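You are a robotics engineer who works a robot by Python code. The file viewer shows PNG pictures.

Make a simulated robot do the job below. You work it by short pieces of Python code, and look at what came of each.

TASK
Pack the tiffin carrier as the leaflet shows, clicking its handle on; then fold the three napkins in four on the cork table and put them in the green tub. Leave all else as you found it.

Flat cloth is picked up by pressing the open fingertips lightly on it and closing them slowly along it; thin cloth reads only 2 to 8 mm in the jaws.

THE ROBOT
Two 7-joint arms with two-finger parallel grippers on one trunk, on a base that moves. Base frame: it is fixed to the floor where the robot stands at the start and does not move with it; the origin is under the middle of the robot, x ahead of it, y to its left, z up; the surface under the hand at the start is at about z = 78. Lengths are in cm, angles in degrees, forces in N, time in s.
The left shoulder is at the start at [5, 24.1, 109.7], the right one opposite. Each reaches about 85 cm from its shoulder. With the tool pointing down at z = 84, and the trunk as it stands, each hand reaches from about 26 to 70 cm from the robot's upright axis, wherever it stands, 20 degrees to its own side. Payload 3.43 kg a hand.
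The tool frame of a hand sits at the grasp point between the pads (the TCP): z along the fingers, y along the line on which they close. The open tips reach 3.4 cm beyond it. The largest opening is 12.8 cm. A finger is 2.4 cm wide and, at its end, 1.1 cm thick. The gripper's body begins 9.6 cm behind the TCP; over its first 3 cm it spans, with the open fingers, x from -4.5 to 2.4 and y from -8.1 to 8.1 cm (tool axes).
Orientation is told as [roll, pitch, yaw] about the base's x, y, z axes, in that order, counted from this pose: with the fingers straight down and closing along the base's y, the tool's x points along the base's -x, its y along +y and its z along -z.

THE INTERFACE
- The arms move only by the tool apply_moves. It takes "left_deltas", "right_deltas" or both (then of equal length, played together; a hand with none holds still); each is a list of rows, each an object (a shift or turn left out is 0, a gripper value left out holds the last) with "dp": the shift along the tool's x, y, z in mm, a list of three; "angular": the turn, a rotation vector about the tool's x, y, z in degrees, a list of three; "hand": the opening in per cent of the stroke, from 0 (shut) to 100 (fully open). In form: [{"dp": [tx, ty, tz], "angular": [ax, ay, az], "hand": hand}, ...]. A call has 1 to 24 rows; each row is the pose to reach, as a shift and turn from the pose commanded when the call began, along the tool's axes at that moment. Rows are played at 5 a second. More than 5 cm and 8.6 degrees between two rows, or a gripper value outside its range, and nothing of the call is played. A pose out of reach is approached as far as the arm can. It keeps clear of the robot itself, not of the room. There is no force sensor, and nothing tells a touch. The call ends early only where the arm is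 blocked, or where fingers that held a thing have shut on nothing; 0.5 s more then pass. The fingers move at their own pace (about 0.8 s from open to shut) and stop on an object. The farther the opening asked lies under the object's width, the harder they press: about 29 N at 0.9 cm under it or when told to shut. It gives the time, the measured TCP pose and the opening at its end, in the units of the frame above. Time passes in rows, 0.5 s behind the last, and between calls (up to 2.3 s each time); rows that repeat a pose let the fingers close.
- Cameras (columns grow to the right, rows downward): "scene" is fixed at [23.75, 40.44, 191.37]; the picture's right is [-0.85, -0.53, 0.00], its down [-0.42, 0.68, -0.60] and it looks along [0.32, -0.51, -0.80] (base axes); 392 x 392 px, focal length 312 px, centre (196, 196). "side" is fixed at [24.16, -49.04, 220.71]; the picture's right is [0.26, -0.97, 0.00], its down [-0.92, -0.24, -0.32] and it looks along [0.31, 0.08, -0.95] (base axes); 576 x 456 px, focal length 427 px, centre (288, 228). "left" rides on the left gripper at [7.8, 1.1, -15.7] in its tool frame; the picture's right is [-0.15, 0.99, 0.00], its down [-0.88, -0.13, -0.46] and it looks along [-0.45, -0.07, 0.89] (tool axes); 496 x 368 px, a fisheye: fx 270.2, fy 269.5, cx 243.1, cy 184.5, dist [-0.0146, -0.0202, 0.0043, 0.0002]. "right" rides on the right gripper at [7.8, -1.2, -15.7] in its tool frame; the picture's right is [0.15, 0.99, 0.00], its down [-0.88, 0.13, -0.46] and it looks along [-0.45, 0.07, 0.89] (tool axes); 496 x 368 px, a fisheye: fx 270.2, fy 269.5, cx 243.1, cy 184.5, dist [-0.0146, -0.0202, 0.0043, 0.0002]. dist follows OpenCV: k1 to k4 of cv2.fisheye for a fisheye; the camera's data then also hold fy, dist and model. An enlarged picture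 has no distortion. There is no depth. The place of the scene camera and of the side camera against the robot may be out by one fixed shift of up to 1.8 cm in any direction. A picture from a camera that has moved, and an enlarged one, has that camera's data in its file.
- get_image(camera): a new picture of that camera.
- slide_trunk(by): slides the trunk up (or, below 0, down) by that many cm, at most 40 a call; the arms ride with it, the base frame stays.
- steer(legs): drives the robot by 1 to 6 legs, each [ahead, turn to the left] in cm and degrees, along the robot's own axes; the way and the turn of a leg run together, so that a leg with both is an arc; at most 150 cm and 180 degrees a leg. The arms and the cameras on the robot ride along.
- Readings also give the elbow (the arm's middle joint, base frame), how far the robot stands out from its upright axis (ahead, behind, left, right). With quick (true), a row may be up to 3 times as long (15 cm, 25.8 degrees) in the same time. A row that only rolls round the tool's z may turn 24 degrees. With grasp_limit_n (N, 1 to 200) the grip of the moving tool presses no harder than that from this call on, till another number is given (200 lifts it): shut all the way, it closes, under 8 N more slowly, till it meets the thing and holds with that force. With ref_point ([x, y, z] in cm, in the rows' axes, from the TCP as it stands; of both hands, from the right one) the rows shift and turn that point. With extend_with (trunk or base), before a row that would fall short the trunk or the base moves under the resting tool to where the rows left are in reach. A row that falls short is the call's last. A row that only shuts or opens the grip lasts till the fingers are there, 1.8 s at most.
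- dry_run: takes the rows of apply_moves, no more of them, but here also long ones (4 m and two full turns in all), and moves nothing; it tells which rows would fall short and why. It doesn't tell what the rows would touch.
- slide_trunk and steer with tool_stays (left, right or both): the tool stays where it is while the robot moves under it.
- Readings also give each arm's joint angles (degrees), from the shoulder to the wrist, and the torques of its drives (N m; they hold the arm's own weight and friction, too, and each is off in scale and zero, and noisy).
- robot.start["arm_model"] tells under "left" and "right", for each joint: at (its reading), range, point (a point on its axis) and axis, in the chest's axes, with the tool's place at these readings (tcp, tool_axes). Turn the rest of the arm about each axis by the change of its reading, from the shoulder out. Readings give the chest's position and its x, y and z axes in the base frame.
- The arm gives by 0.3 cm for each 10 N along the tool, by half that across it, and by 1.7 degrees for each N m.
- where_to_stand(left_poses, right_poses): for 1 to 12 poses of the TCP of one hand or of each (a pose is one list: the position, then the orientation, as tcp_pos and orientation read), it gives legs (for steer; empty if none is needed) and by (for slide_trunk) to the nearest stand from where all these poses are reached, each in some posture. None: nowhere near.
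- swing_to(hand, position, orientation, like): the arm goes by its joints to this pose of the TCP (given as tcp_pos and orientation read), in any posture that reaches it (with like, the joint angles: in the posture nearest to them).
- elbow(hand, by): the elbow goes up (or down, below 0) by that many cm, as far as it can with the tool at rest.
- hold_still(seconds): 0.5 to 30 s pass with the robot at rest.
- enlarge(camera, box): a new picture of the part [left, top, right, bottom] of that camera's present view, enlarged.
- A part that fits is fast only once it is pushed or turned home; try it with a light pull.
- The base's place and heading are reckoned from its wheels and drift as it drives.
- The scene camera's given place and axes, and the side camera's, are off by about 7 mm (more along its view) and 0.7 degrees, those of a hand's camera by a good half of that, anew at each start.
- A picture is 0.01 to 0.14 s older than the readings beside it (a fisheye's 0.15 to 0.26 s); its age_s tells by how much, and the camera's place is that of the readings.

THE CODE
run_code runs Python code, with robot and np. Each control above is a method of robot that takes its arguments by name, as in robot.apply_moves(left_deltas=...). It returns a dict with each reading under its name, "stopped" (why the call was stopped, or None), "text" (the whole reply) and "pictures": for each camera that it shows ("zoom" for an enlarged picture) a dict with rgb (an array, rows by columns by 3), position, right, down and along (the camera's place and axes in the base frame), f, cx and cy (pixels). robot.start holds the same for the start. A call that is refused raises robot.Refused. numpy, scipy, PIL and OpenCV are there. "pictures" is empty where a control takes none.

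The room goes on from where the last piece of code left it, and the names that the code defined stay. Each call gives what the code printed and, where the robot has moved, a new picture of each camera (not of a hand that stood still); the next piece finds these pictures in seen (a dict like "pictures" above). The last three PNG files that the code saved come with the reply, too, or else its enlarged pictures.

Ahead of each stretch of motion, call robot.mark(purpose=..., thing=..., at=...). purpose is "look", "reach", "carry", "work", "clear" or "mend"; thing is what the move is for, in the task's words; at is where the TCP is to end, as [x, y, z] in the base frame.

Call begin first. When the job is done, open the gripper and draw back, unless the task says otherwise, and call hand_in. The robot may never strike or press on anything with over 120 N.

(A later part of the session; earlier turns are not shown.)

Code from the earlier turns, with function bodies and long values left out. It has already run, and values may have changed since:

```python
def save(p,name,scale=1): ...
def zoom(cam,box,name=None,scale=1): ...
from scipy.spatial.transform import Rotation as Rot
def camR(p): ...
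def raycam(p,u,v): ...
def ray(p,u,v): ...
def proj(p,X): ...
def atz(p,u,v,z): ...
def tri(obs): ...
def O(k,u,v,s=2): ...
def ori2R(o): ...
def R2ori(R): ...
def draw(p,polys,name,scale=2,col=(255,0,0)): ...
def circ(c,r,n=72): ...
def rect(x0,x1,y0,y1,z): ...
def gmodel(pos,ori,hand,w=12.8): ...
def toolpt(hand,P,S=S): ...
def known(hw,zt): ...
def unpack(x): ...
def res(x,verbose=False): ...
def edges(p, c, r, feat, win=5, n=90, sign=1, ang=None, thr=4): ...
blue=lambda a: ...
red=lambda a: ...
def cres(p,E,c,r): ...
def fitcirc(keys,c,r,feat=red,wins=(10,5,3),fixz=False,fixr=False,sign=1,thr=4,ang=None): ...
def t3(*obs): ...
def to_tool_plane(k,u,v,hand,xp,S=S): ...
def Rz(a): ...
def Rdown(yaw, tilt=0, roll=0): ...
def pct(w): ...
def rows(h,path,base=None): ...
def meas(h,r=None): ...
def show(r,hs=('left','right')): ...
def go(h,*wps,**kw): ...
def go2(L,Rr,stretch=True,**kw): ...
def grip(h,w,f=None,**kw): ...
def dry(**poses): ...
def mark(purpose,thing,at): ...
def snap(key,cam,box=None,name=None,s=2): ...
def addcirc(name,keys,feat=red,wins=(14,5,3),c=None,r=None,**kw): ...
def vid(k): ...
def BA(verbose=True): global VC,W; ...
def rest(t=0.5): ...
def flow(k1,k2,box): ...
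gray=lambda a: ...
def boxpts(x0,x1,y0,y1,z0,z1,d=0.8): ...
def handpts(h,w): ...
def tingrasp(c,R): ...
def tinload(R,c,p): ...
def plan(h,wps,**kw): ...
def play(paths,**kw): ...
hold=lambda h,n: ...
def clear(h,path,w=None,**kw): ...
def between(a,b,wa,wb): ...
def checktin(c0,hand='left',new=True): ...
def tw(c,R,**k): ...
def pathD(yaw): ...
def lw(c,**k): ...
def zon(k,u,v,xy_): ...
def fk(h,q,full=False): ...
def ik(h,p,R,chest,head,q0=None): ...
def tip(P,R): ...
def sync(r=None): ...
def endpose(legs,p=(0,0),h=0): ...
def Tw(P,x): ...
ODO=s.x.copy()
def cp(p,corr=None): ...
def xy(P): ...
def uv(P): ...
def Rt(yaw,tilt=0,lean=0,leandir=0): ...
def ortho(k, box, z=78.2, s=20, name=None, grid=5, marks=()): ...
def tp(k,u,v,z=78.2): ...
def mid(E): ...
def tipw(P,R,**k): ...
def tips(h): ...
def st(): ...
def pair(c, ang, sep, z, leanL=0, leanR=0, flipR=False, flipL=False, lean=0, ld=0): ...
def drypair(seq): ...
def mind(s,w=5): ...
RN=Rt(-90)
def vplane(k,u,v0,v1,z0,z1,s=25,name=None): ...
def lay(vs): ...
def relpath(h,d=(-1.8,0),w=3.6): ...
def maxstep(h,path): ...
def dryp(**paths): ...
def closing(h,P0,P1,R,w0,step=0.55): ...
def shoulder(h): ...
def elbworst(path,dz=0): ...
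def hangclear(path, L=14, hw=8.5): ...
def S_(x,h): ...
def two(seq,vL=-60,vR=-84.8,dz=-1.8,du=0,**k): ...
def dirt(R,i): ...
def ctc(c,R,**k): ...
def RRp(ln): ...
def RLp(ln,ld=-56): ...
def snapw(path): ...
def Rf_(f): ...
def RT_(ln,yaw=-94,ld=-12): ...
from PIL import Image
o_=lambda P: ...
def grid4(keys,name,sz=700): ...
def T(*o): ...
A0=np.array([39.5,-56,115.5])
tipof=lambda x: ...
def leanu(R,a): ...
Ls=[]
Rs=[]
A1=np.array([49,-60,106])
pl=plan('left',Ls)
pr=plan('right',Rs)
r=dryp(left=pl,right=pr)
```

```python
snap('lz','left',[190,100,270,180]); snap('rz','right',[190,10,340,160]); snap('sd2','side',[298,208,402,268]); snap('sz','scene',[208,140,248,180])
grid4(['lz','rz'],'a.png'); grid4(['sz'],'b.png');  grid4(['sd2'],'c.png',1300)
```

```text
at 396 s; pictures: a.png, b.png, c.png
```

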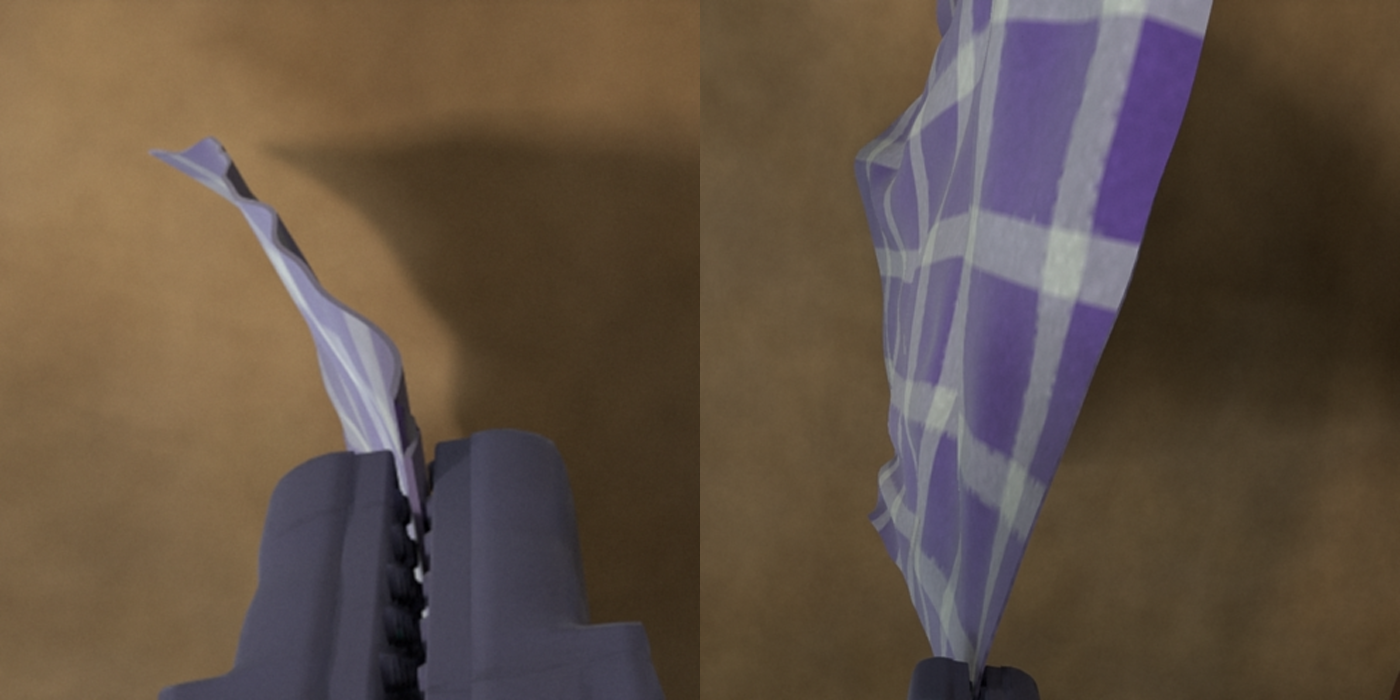

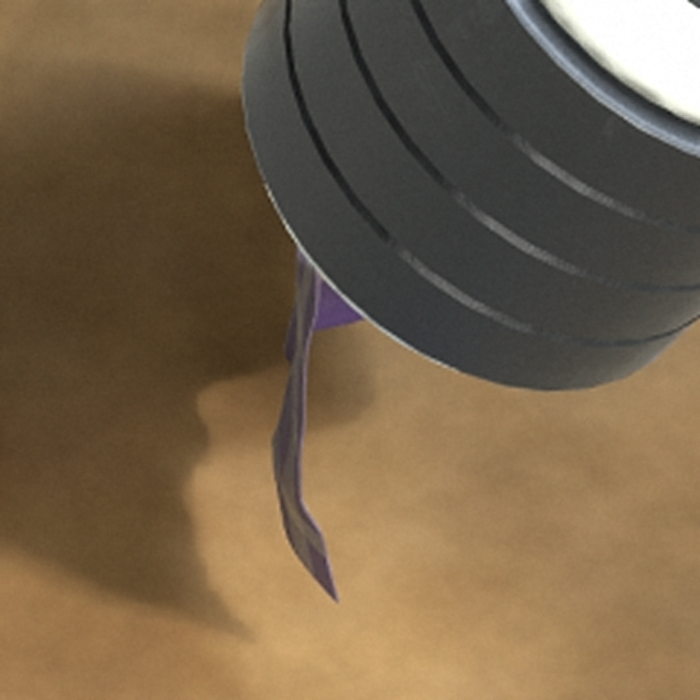

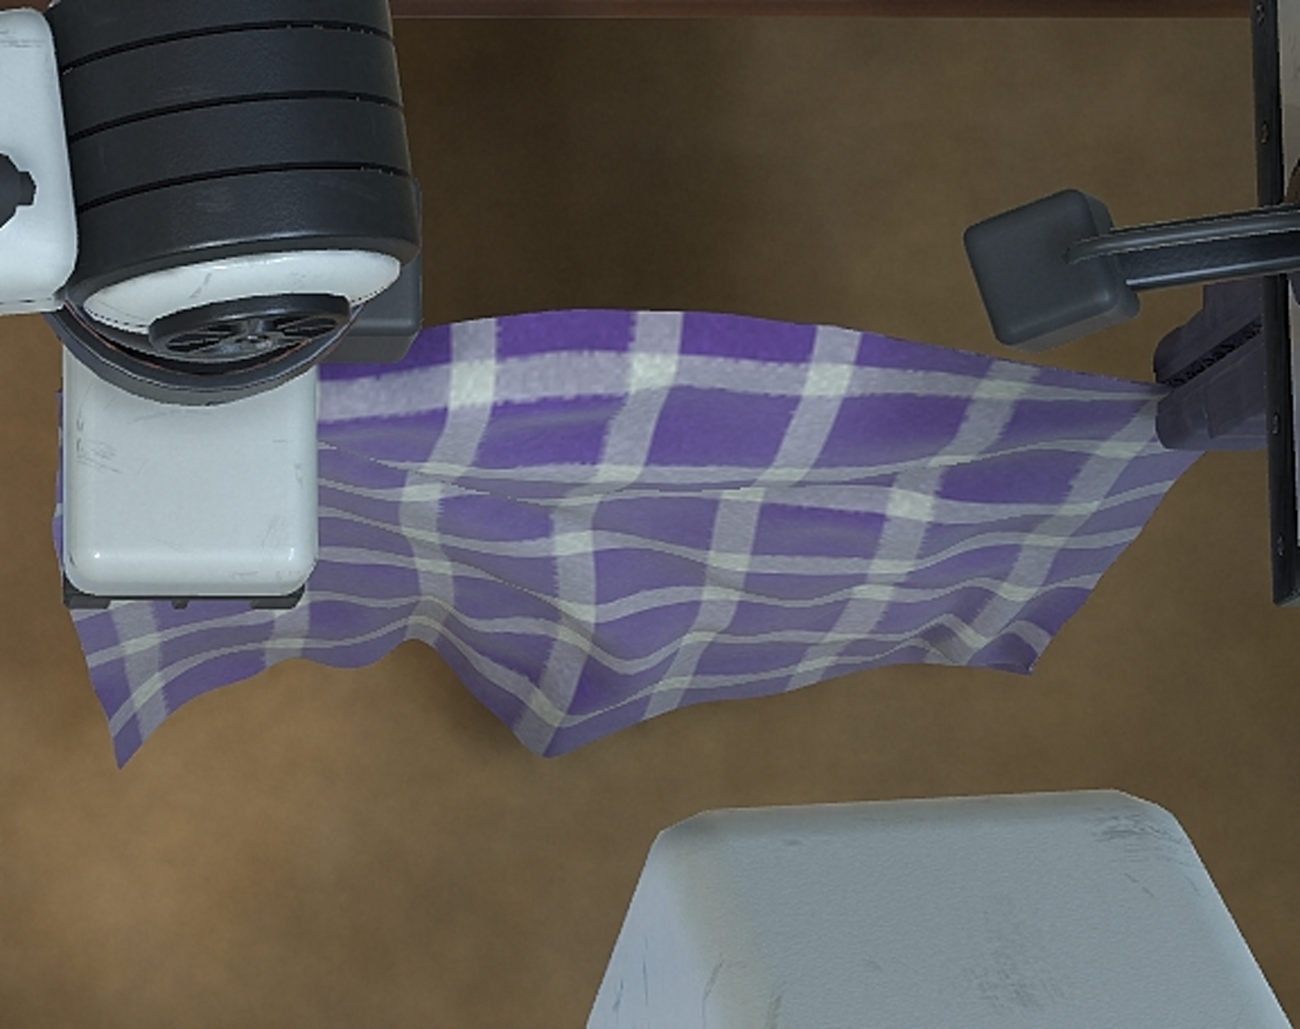

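```python
print('C',T(('sd2',121,768),('lz',149,152),('sz',338,603)),T(('sd2',121,768),('sz',338,603)),T(('lz',149,152),('sz',338,603)))
print('D',T(('sd2',1032,674),('rz',170,520)),T(('sd2',1032,674),('rz',176,528)))
print('mid',T(('sd2',548,757),('rz',156,160)))
print('x', T(('sd2',1000,386),('rz',313,490)),T(('sd2',828,380),('rz',362,258)),T(('sd2',908,503),('rz',240,407)))
```

```text
C (array([ 47. , -60.7,  81.4]), array([0.03, 0.05, 0.02])) (array([ 47. , -60.7,  81.4]), array([0.01, 0.01])) (array([ 47. , -60.8,  81.3]), array([0.01, 0.01]))
D (array([ 49.1, -84.7,  83.4]), array([0.1, 0.1])) (array([ 49.6, -85.2,  81.6]), array([0.24, 0.24]))
mid (array([ 47.2, -71.9,  82. ]), array([0.01, 0.01]))
x (array([ 49.1, -79. , 106.7]), array([0.03, 0.03])) (array([ 49.1, -75.1, 107. ]), array([0., 0.])) (array([ 48.8, -78.4,  98.9]), array([0.06, 0.06]))
at 396 s; pictures: none, as the robot has not moved
```

```python
seq=[(50,104.3,Rt(-90,0,9,0),1.6),(48.8,102.4,Rt(-90,0,8,0),1.6),(44,100.0,Rt(-90,0,4,0),2.4),(31.0,89.2,Rt(-90,0,4,180),2.8)]
pl,pr=two(seq,vL=-60,vR=-84.0,dz=0.6)
r=dryp(left=pl,right=pr); clear('left',pl); clear('right',pr); between(pl,pr,.3,.3); elbworst(pr); maxstep('right',pr)
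assert 'every' in r['text']
mark('work','purple napkin',pr[-1][0])
play({'left':pl,'right':pr}); st()
snap('lc','left',None,'lc.png',2)
snap('rc','right',None,'rc.png',2)
snap('sd','side',[290,220,420,320],'sd.png',2);
```

```text
every row is in reach
left 13 {'shelf2': (6.7, 1), 'basket': (3.3, 1)}
right 13 {'shelf2': (6.7, 1), 'basket': (3.3, 1), 'tubF': (6.8, 1), 'tubL': (6.6, 1)}
hands [8. 8. 8. 8. 8. 8. 8. 8. 8. 8. 8. 8. 8.]
reach/elbow worst v [(40, -111), (40, -111), (40, -111), (38, -112), (37, -112), (35, -113), (34, -113), (32, -113), (30, -114), (29, -114), (27, -114), (26, -115), (26, -115)]
right max step cm/deg/offaxis [2.6 1.7 1.7]
t 399.1 stopped: None chest [23.21, -63.48, 117.71]
left [44.76, -49.72, 92.54] [-4.1, -0.3, -75.1] w 0.23 err [-0.02  0.02 -0.05] [-0.3  0.   0. ] 
   q [103.1, 33.6, -106.0, 142.0, 93.7, -74.3, 23.5] tq [8.96, -0.15, 5.0, -0.96, 0.0, -0.05, 0.1] elb [49.2, -20.09, 123.3]
right [50.96, -72.9, 93.19] [-3.9, -0.1, -75.3] w 0.19 err [ 0.03  0.04 -0.  ] [-0.1 -0.1 -0.2] 
   q [121.1, 32.2, -122.4, 137.9, -77.5, 61.8, -3.3] tq [9.25, -0.94, 4.36, -1.01, -0.05, -0.02, 0.01] elb [56.8, -98.7, 130.8]
left tip [ 30.98 -59.99  89.15] err [-0.02  0.02 -0.05] w 0.23 elb [ 43. -32. 123.] q [ 103   34 -106  142   94  -74   24] tq [8.96, -0.15, 5.0, -0.96]
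right tip [ 31.04 -83.97  89.8 ] err [ 0.03  0.04 -0.  ] w 0.19 elb [  30. -110.  131.] q [ 121   32 -122  138  -78   62   -3] tq [9.25, -0.94, 4.36, -1.01]
t 399.1 chest [  6.86 -67.75 117.71]
at 399 s; pictures: scene, right, left, side, lc.png, rc.png, sd.png
```

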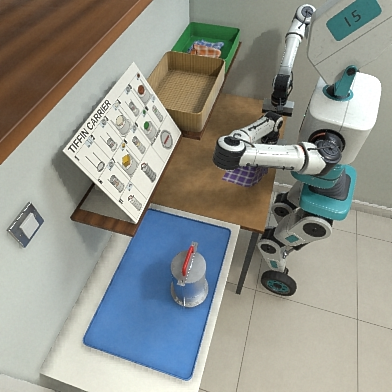

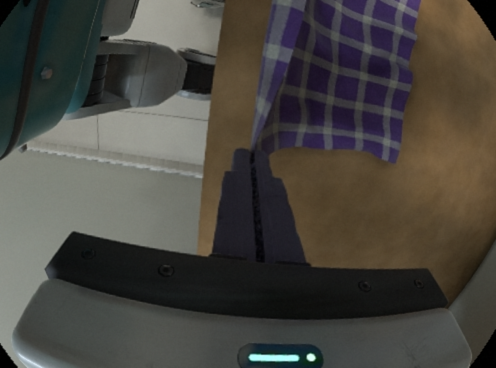

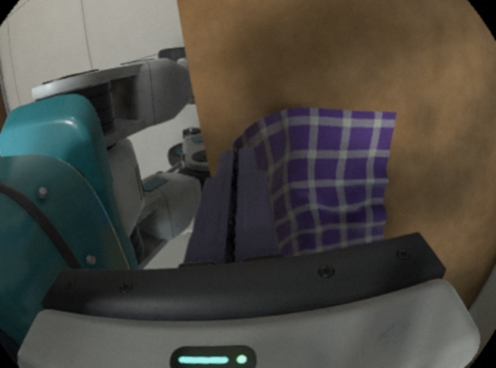

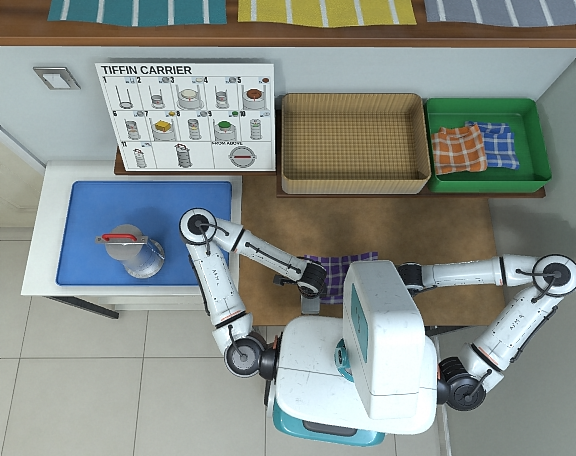

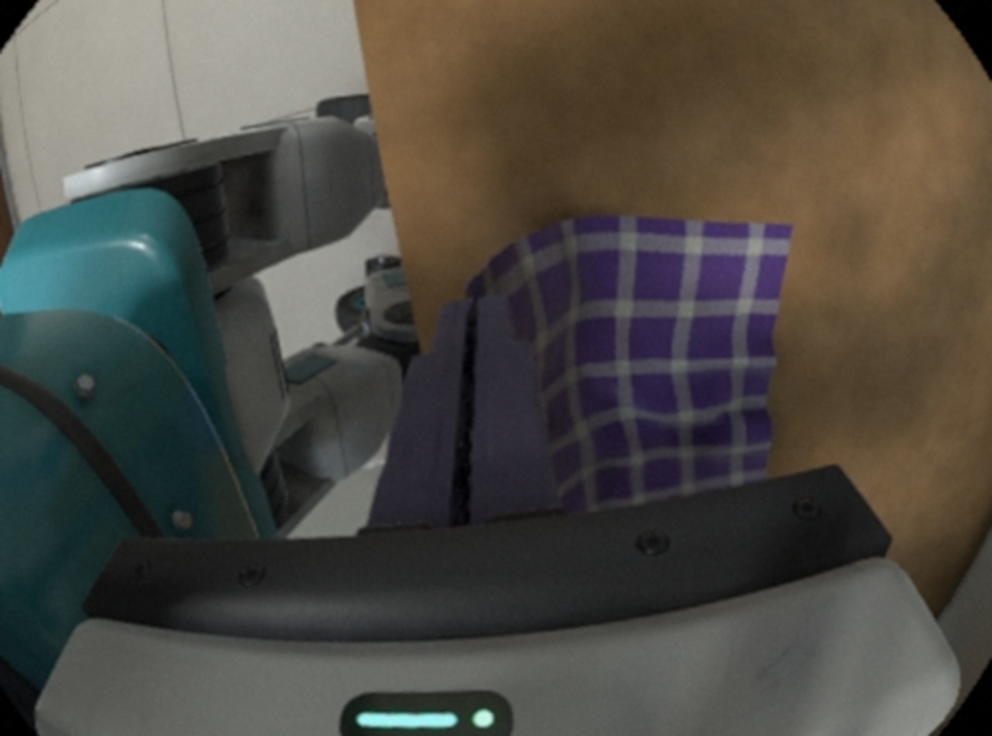

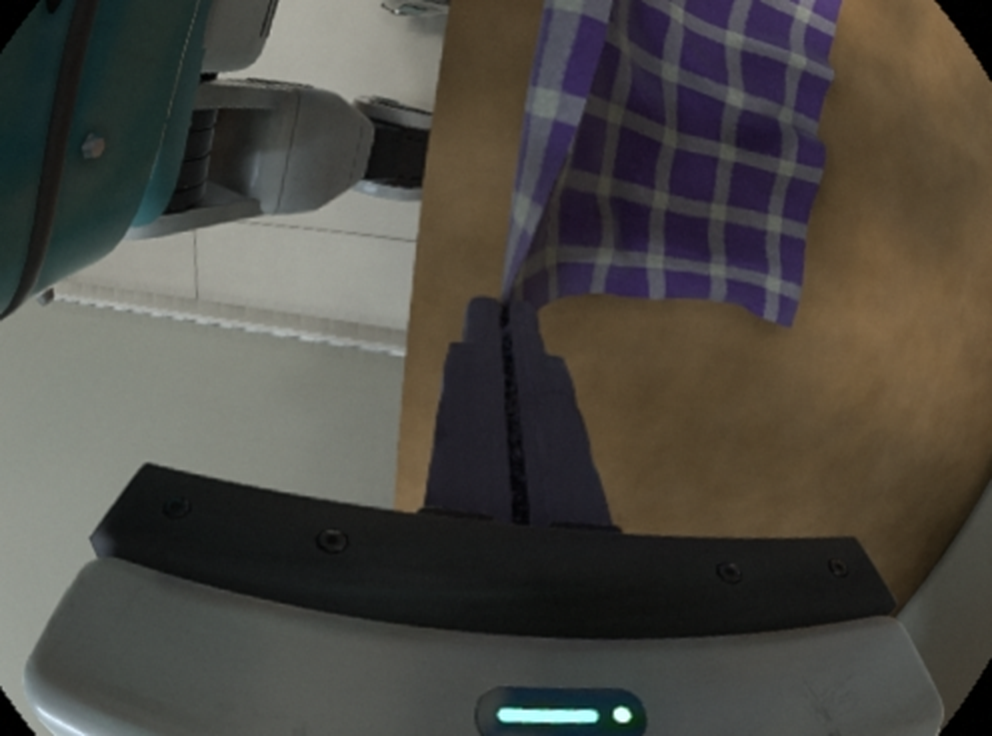

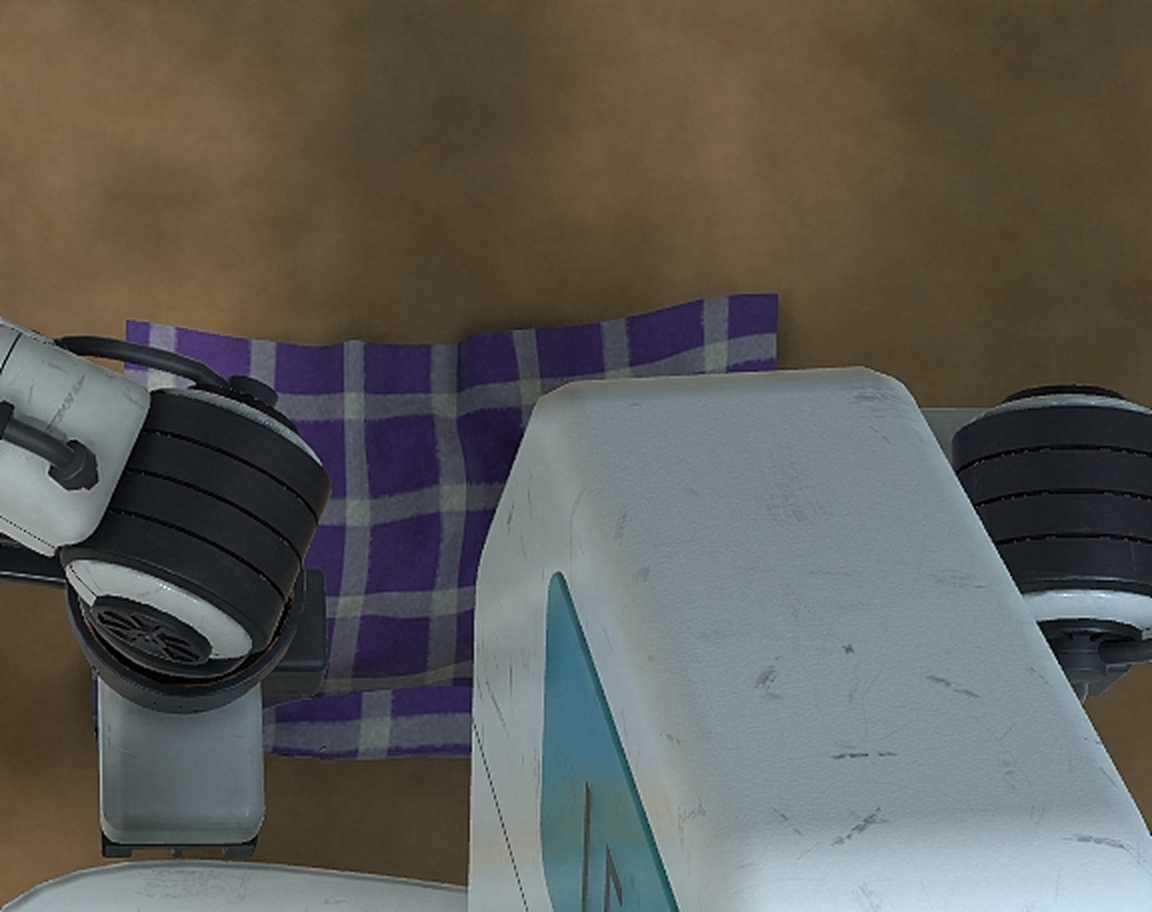

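```python
print(tp('lc',793,225,78.3).round(1),tp('lc',700,219,78.3).round(1),tp('lc',628,215,78.3).round(1),tp('lc',770,420,78.3).round(1))
print(tp('rc',792,326,78.3).round(1),tp('rc',715,300,78.3).round(1),tp('rc',655,298,78.3).round(1),tp('rc',826,150,78.3).round(1))
print(tp('sd',126,320,78.3).round(1),tp('sd',777,294,78.3).round(1),tp('sd',440,344,78.3).round(1))
a=ortho('lc',(28,54,-92,-54),z=78.3,s=18,grid=2); b=ortho('rc',(28,54,-92,-54),z=78.3,s=18,grid=2)
Image.fromarray(np.hstack([a,b])).save('o.png')
```

```text
[ 48.9 -59.7  78.3] [ 42.8 -59.2  78.3] [ 38.6 -58.7  78.3] [ 48.5 -73.4  78.3]
[ 50.  -84.7  78.3] [ 44.  -84.2  78.3] [ 40.1 -84.9  78.3] [ 48.9 -73.   78.3]
[ 49.2 -59.7  78.3] [ 50.3 -84.8  78.3] [ 48.2 -71.7  78.3]
at 399 s; pictures: o.png
```

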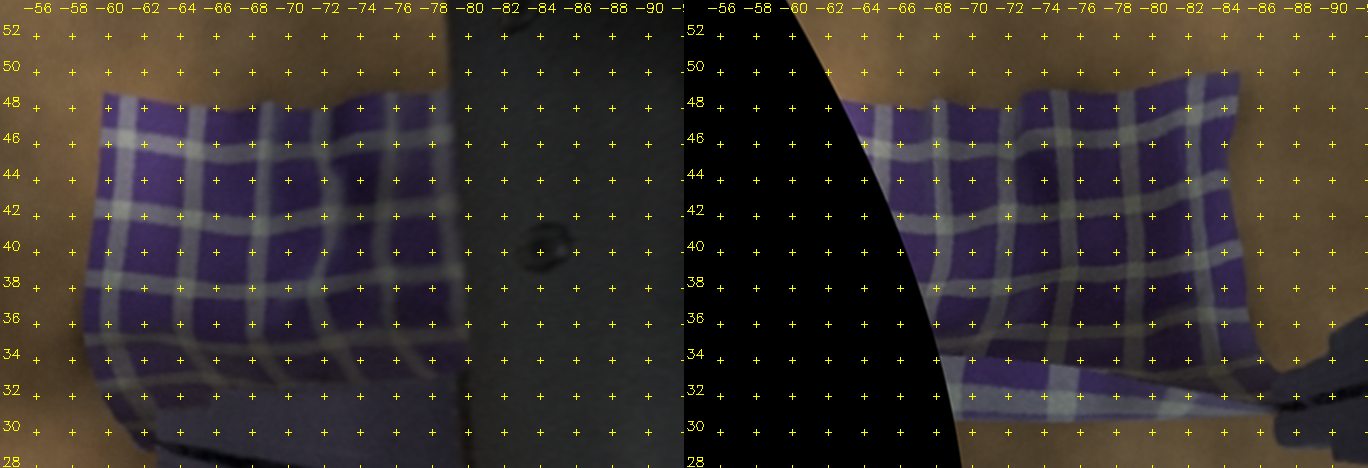

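```python
seqL=[(34.5,87.6,Rt(-90,0,2,180),2.4),(40,85.3,RN,2.6),(44.3,82,RN,2.2),(46.2,79.8,RN,1.5)]
seqR=[(34.7,88.2,Rt(-90,0,2,180),2.4),(40.6,85.8,RN,2.6),(45.7,82.2,RN,2.2),(48.0,79.8,RN,1.5)]
L=[tipw([u,-60-0.1*(i+1),z],R,t=t) for i,((u,z,R,v),t) in enumerate(zip(seqL,(1.6,2.4,2.6,2)))]
Rr=[tipw([u,-84.05,z],R,t=t) for i,((u,z,R,v),t) in enumerate(zip(seqR,(1.6,2.4,2.6,2)))]
pl=plan('left',L); pr=plan('right',Rr); print(len(pl),len(pr))
r=dryp(left=pl,right=pr); clear('left',pl); clear('right',pr); between(pl,pr,.3,.3); elbworst(pr)
assert 'every' in r['text']
mark('work','purple napkin',pr[-1][0])
play({'left':pl,'right':pr}); st()
snap('lc','left',None,'lc.png',2)
snap('rc','right',None,'rc.png',2)
a=ortho('lc',(28,54,-92,-54),z=78.5,s=18,grid=2); b=ortho('rc',(28,54,-92,-54),z=78.5,s=18,grid=2)
Image.fromarray(np.hstack([a,b])).save('o.png')
```

```text
11 11
every row is in reach
left 11 {'shelf2': (5.3, 10), 'basket': (5.9, 10)}
right 11 {'shelf2': (3.5, 10), 'basket': (4.2, 10), 'tubF': (7.4, 10), 'tubL': (7.3, 10)}
hands [8. 8. 8. 8. 8. 8. 8. 8. 8. 8. 8.]
reach/elbow worst v [(26, -114), (28, -114), (30, -114), (32, -114), (34, -113), (35, -113), (37, -112), (39, -111), (40, -111), (41, -110), (42, -110)]
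t 401.9 stopped: None chest [23.21, -63.47, 118.13]
left [59.32, -46.31, 83.13] [0.0, 0.2, -75.2] w 0.23 err [-0.03 -0.02 -0.07] [ 0.2  0.1 -0.1] 
   q [92.1, 32.9, -114.6, 113.4, 82.0, -68.1, -0.9] tq [12.27, 0.87, 6.55, -0.14, -0.03, -0.14, 0.07] elb [49.9, -20.3, 118.3]
right [67.15, -68.66, 83.2] [0.1, -0.2, -75.3] w 0.19 err [0.   0.03 0.  ] [-0.2 -0.1 -0.2] 
   q [102.3, 22.0, -126.9, 101.4, -84.0, 56.6, -23.5] tq [14.17, -0.22, 5.33, -1.08, -0.14, -0.12, 0.04] elb [61.2, -93.1, 123.2]
left tip [ 46.17 -60.4   79.73] err [-0.03 -0.02 -0.07] w 0.23 elb [ 44. -33. 118.] q [  92   33 -115  113   82  -68   -1] tq [12.27, 0.87, 6.55, -0.14]
right tip [ 48.01 -84.03  79.8 ] err [0.   0.03 0.  ] w 0.19 elb [  36. -106.  123.] q [ 102   22 -127  101  -84   57  -24] tq [14.17, -0.22, 5.33, -1.08]
t 401.9 chest [  6.87 -67.74 118.13]
at 402 s; pictures: scene, right, left, side, lc.png, rc.png, o.png
```

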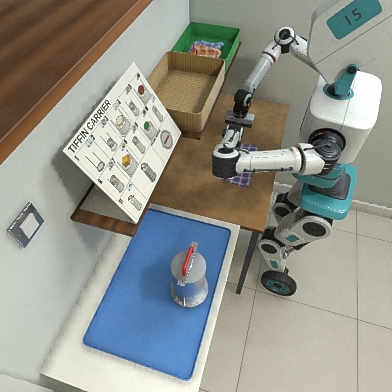

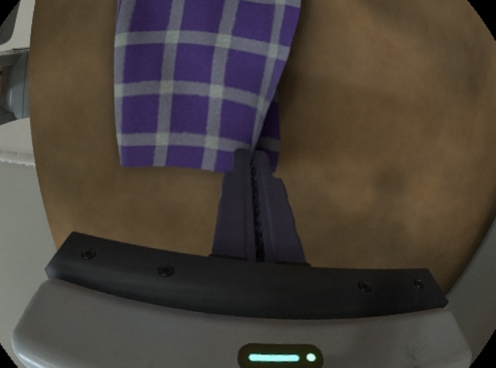

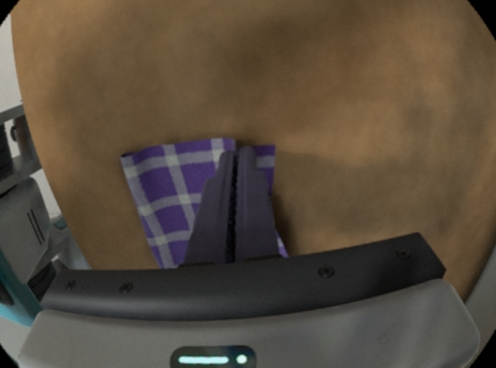

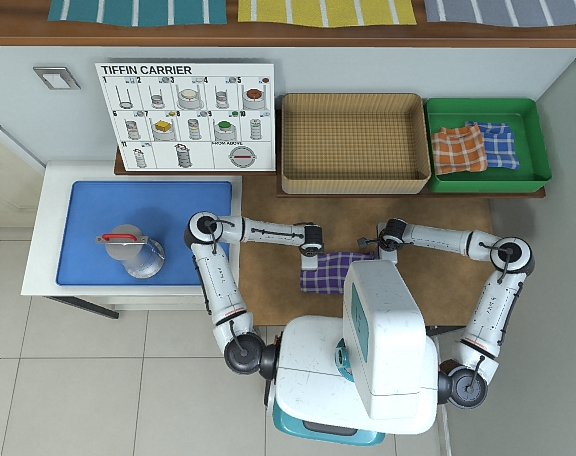

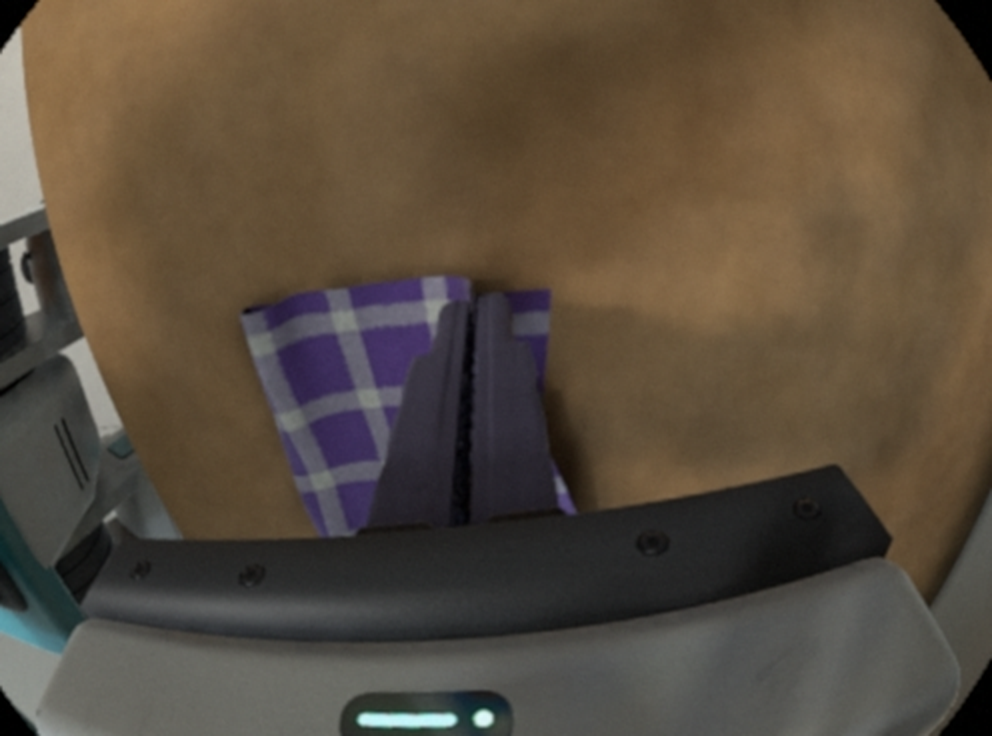

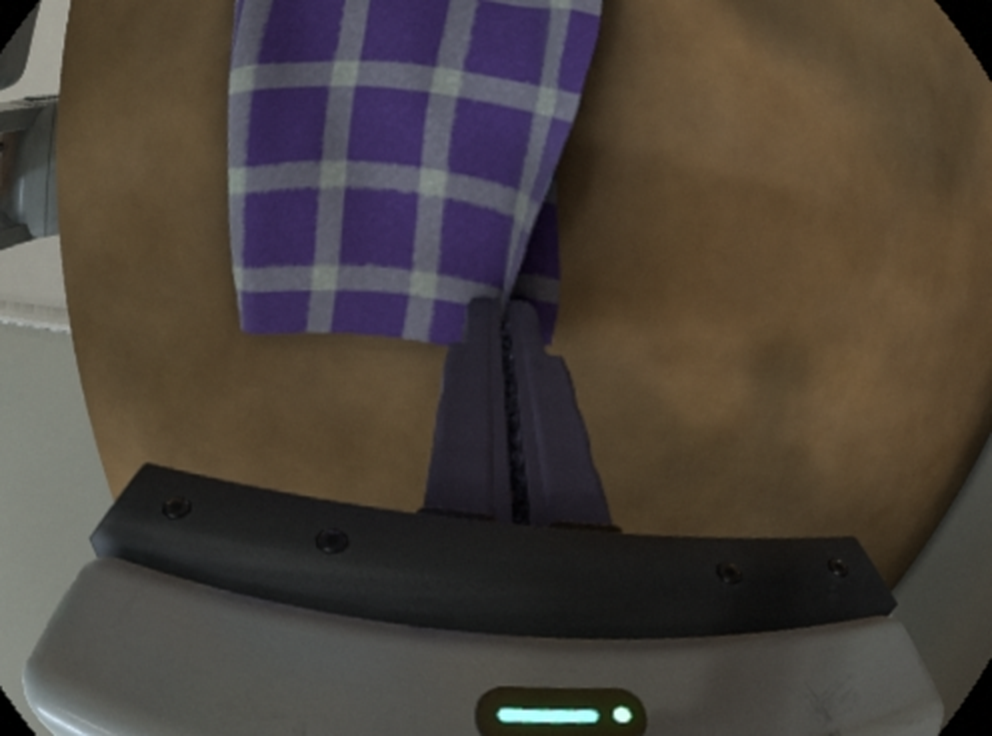

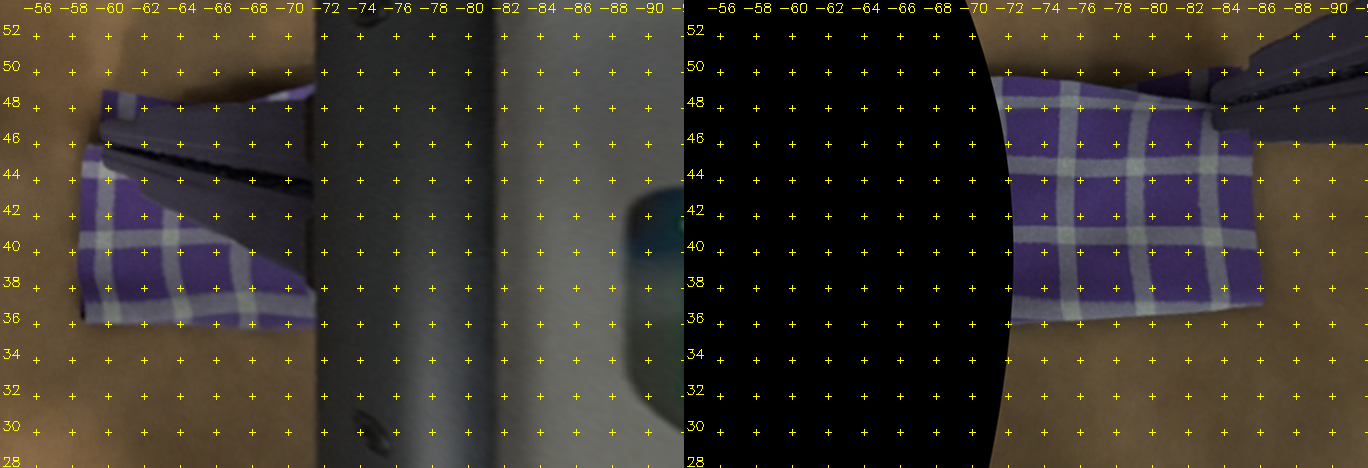

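```python
L=[tipw([46.3,-60.4,79.6],RN,w=1.4,t=1),tipw([47.0,-60.4,79.6],RN,w=5.0,t=2.5),tipw([47.2,-60.4,79.8],RN,w=5.4,t=1.5),tipw([46.5,-60,83],RN,w=5.4,t=2)]
Rr=[tipw([48.1,-84.05,79.6],RN,w=1.4,t=1),tipw([49.2,-84.05,79.6],Rt(-90,0,2,0),w=4.2,t=2.5),tipw([49.5,-84.05,79.8],Rt(-90,0,3,0),w=4.6,t=1.5),tipw([48,-84.3,83],Rt(-90,0,1,0),w=4.6,t=2)]
pl=snapw(plan('left',L,ease=(0.3,1.5))); pr=snapw(plan('right',Rr,ease=(0.3,1.5))); print(len(pl),len(pr),[round(x[2]*.128,1) for x in pl])
clear('left',pl); clear('right',pr)
mark('clear','purple napkin',pr[-1][0])
play({'left':pl,'right':pr})
snap('lc','left',None,'lc.png',2)
snap('rc','right',None,'rc.png',2)
a=ortho('lc',(28,54,-92,-54),z=78.5,s=18,grid=2); b=ortho('rc',(28,54,-92,-54),z=78.5,s=18,grid=2)
Image.fromarray(np.hstack([a,b])).save('o.png')
```

```text
8 8 [0.0, 2.6, 4.0, 5.1, 5.3, 5.4, 5.4, 5.4]
left 8 {'shelf2': (4.4, 4), 'basket': (5.0, 5)}
right 8 {'shelf2': (3.3, 2), 'basket': (4.0, 2), 'tubF': (7.2, 6), 'tubL': (7.0, 5)}
t 404.1 stopped: None chest [23.21, -63.48, 118.13]
left [59.53, -45.86, 86.38] [0.0, 0.2, -75.3] w 5.4 err [-0.   -0.03 -0.02] [ 0.2  0.1 -0.2] 
   q [95.3, 34.9, -111.9, 115.1, 85.9, -71.3, -2.5] tq [12.25, 0.07, 6.6, -0.93, 0.02, -0.12, 0.01] elb [49.3, -19.5, 119.8]
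right [67.17, -68.98, 86.39] [1.2, 0.2, -75.2] w 4.6 err [ 0.01 -0.03 -0.01] [ 0.2 -0.1 -0.1] 
   q [106.0, 24.6, -125.2, 104.8, -82.8, 58.7, -23.5] tq [13.09, -1.79, 5.46, -1.35, -0.06, -0.05, -0.04] elb [60.5, -94.5, 125.0]
at 404 s; pictures: scene, right, left, side, lc.png, rc.png, o.png
```

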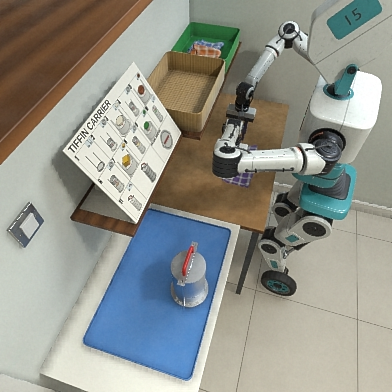

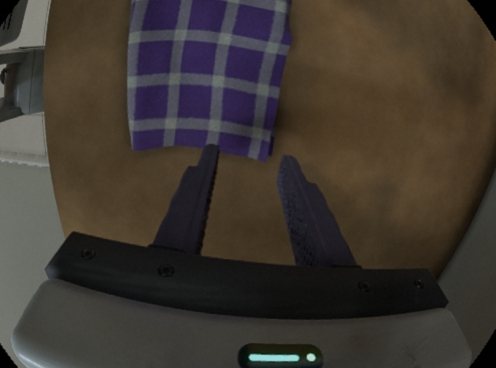

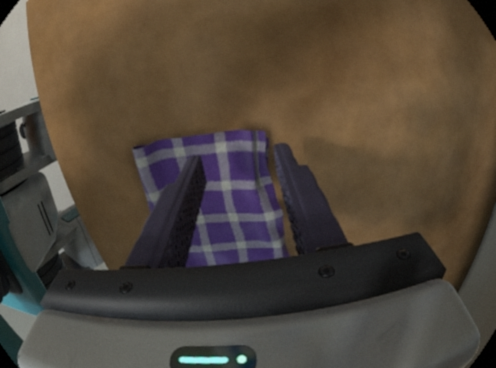

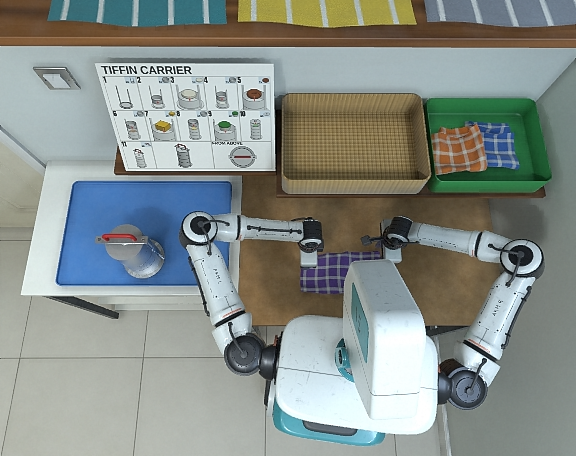

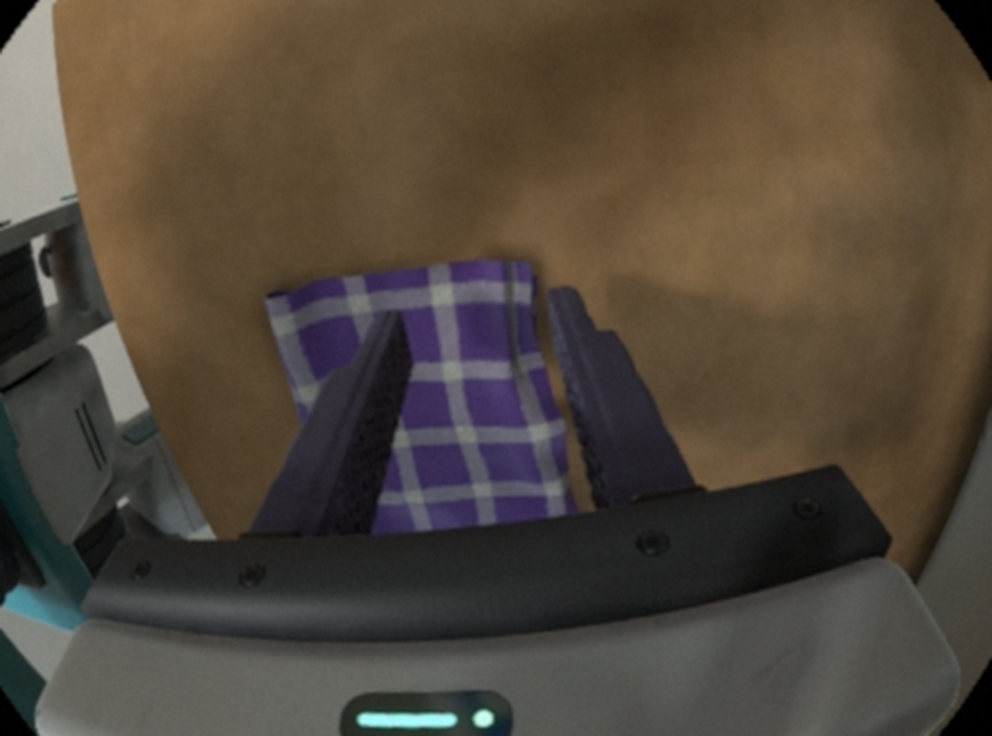

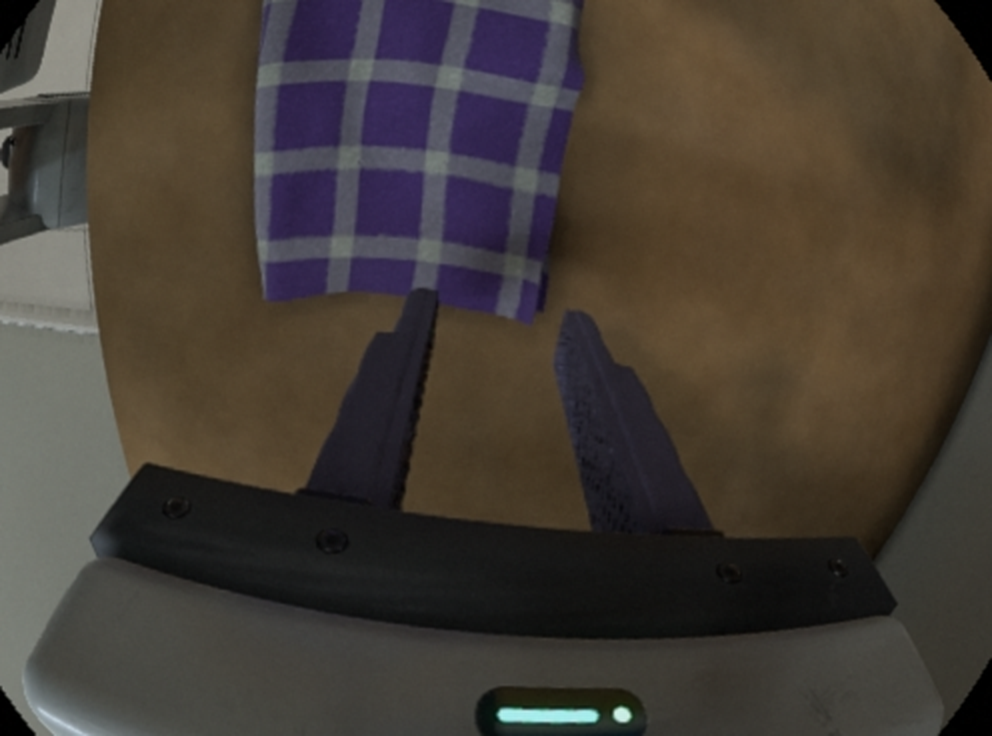

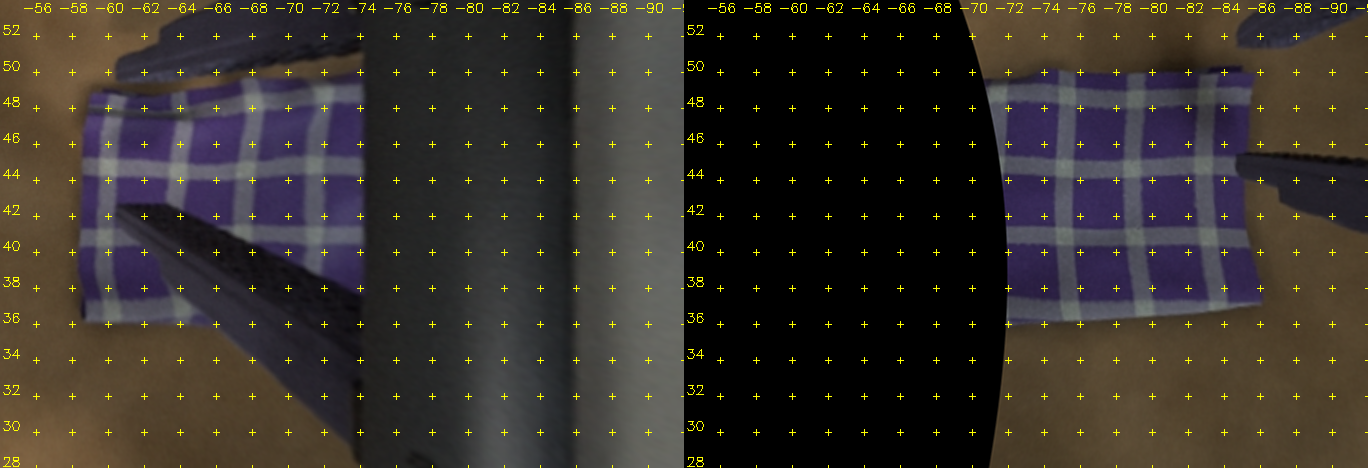

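```python
RS=Rt(0,0,1.3,90); W=5.15
pl=plan('left',[tipw([45.5,-55,86],RN,v=3),tipw([44,-43,88],RN,v=3.5)])
pr=plan('right',[tipw([44.5,-83.6,83],Rt(-25),w=W),tipw([43.1,-83.2,81.3],RS,w=W)])
r=dryp(left=pl,right=pr); clear('left',pl); clear('right',pr); between(pl,pr,5.4,W); elbworst(pr)
assert 'every' in r['text']
mark('reach','purple napkin',pr[-1][0])
play({'left':pl,'right':pr})
snap('rc','right',None,'rc.png',2)
snap('sz','scene',[215,125,285,195],'sz.png',2)
ortho('rc',(32,54,-92,-56),z=78.45,s=28,grid=2,name='o.png');
```

```text
every row is in reach
left 7 {'shelf2': (5.2, 0), 'basket': (5.5, 0)}
right 13 {'shelf2': (4.1, 0), 'basket': (4.4, 0), 'tubF': (7.4, 0), 'tubL': (7.3, 0)}
hands [10. 13. 17. 21. 25. 28. 30. 29. 29. 29. 29. 30. 30.]
reach/elbow worst v [(40, -111), (40, -111), (40, -111), (39, -111), (39, -111), (39, -111), (38, -111), (38, -111), (38, -112), (37, -112), (37, -112), (37, -112), (37, -112)]
t 407.0 stopped: None chest [23.21, -63.48, 118.17]
left [52.76, -30.06, 91.36] [0.1, 0.1, -75.3] w 5.4 err [ 0.   -0.02 -0.04] [ 0.1 -0.1 -0.2] 
   q [105.5, 72.4, -114.2, 130.5, 87.2, -79.8, -25.2] tq [7.67, -1.63, 6.18, -0.8, -0.07, -0.06, 0.01] elb [32.2, -8.8, 120.3]
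right [62.25, -69.18, 84.74] [1.2, -0.3, 14.8] w 5.21 err [0.04 0.02 0.04] [-0.  -0.3 -0.1] 
   q [103.0, 26.8, -124.1, 113.6, -90.1, 58.5, -104.2] tq [12.39, 0.17, 4.92, -0.22, -0.17, -0.1, -0.07] elb [60.5, -95.6, 123.5]
at 407 s; pictures: scene, right, left, side, rc.png, sz.png, o.png
```

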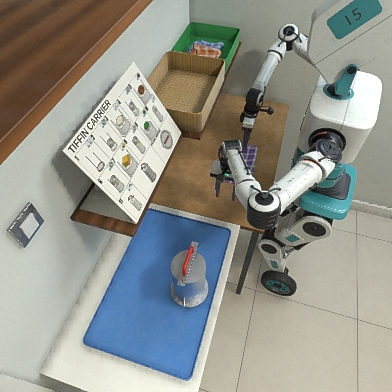

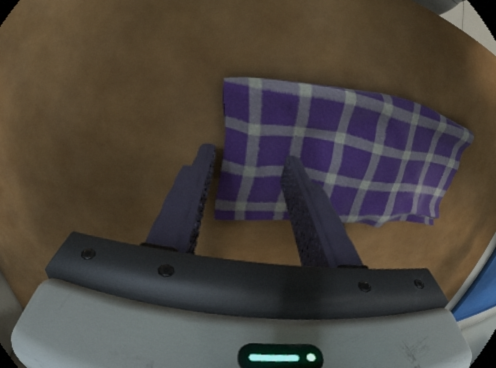

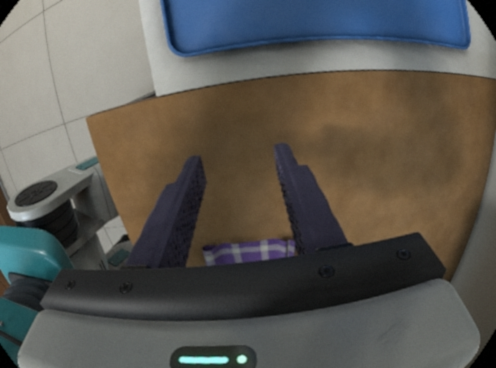

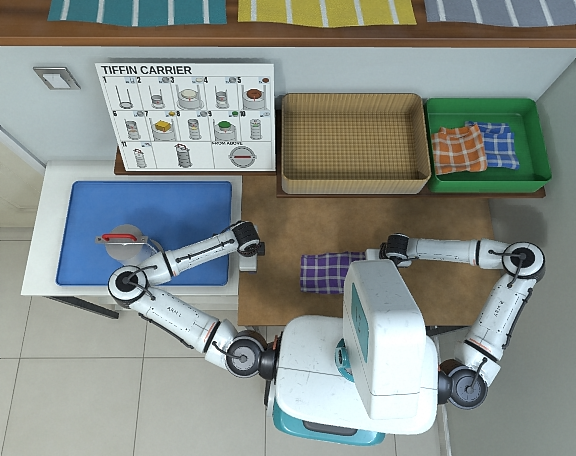

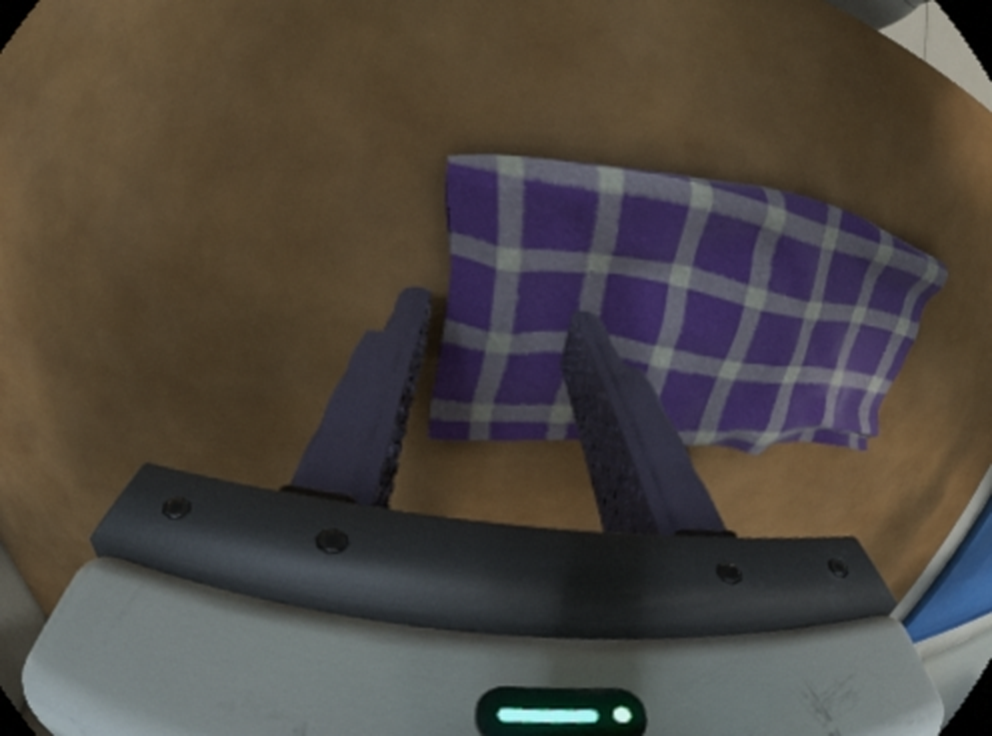

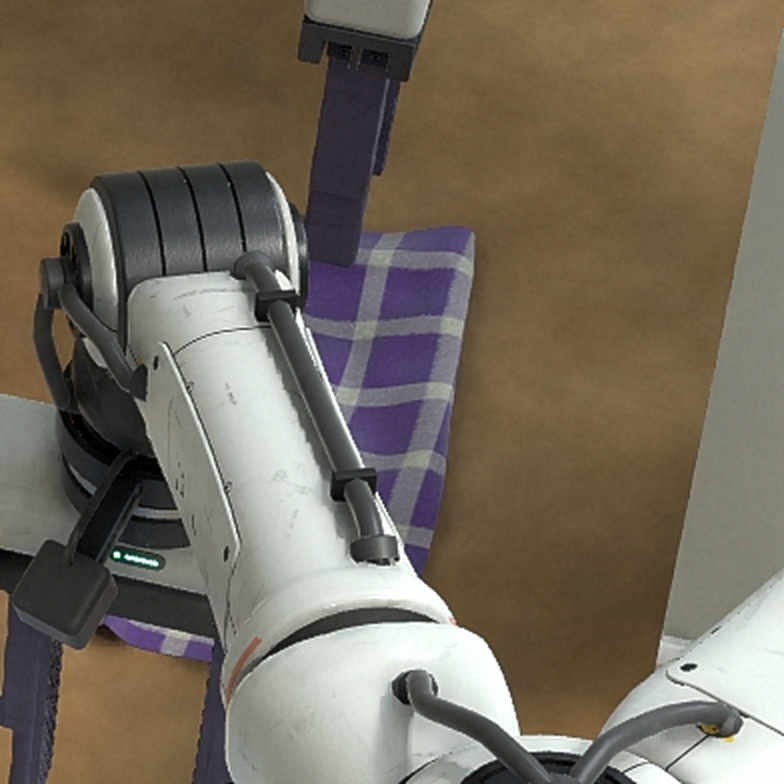

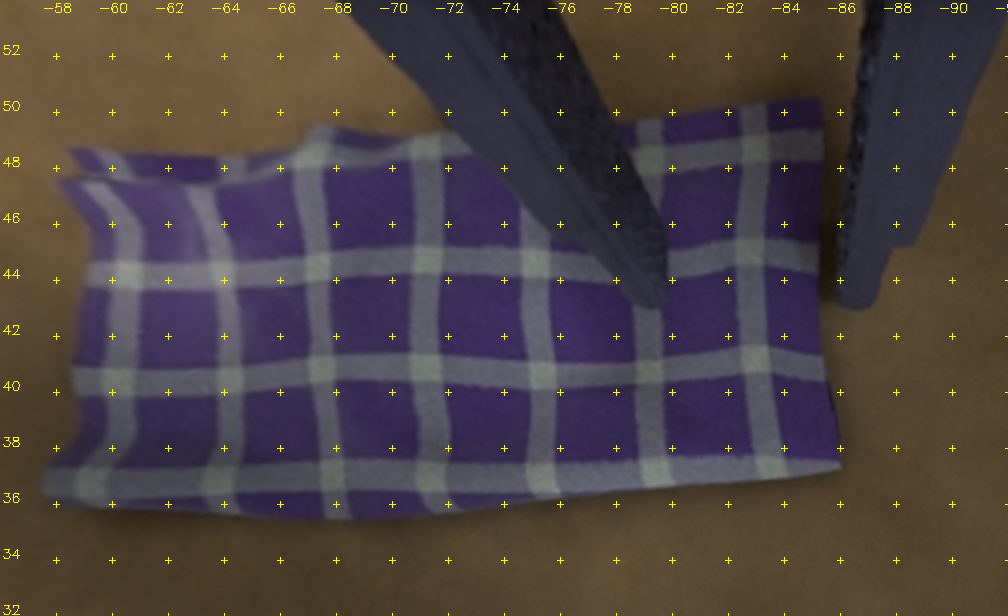

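```python
W=5.2
P0=[43.3,-83.2,78.05]; P1=[43.3,-80.85,78.03]
p1=plan('right',[tipw([43.3,-83.2,79.4],RS,v=1.5),tipw(P0,RS,v=0.8)])
p2=closing('right',P0,P1,RS,W)
mark('reach','purple napkin',p2[-1][0])
play({'right':p1+p2},grasp_limit_n=15); st()
snap('rz','right',[170,60,350,240],'rz.png',2)
snap('sz','scene',[232,125,262,155],'sz.png',2);
```

```text
t 410.1 stopped: None chest [23.2, -63.49, 118.04]
right [61.82, -66.87, 81.55] [1.0, -0.1, 14.7] w 0.34 err [0.01 0.01 0.12] [-0.3 -0.2 -0.2] 
   q [99.0, 20.9, -125.3, 109.4, -92.4, 56.0, -100.9] tq [11.77, -0.96, 4.74, 0.1, 0.03, -0.31, 0.05] elb [61.6, -92.5, 121.5]
left tip [ 43.99 -43.03  87.97] err [-0.01 -0.04 -0.03] w 5.4 elb [ 30. -17. 120.] q [ 106   72 -114  131   87  -80  -25] tq [7.59, -1.22, 6.1, -0.84]
right tip [ 43.32 -80.86  78.15] err [0.01 0.01 0.12] w 0.34 elb [  37. -106.  121.] q [  99   21 -125  109  -92   56 -101] tq [11.77, -0.96, 4.74, 0.1]
t 410.1 chest [  6.85 -67.76 118.04]
at 410 s; pictures: scene, right, side, rz.png, sz.png
```

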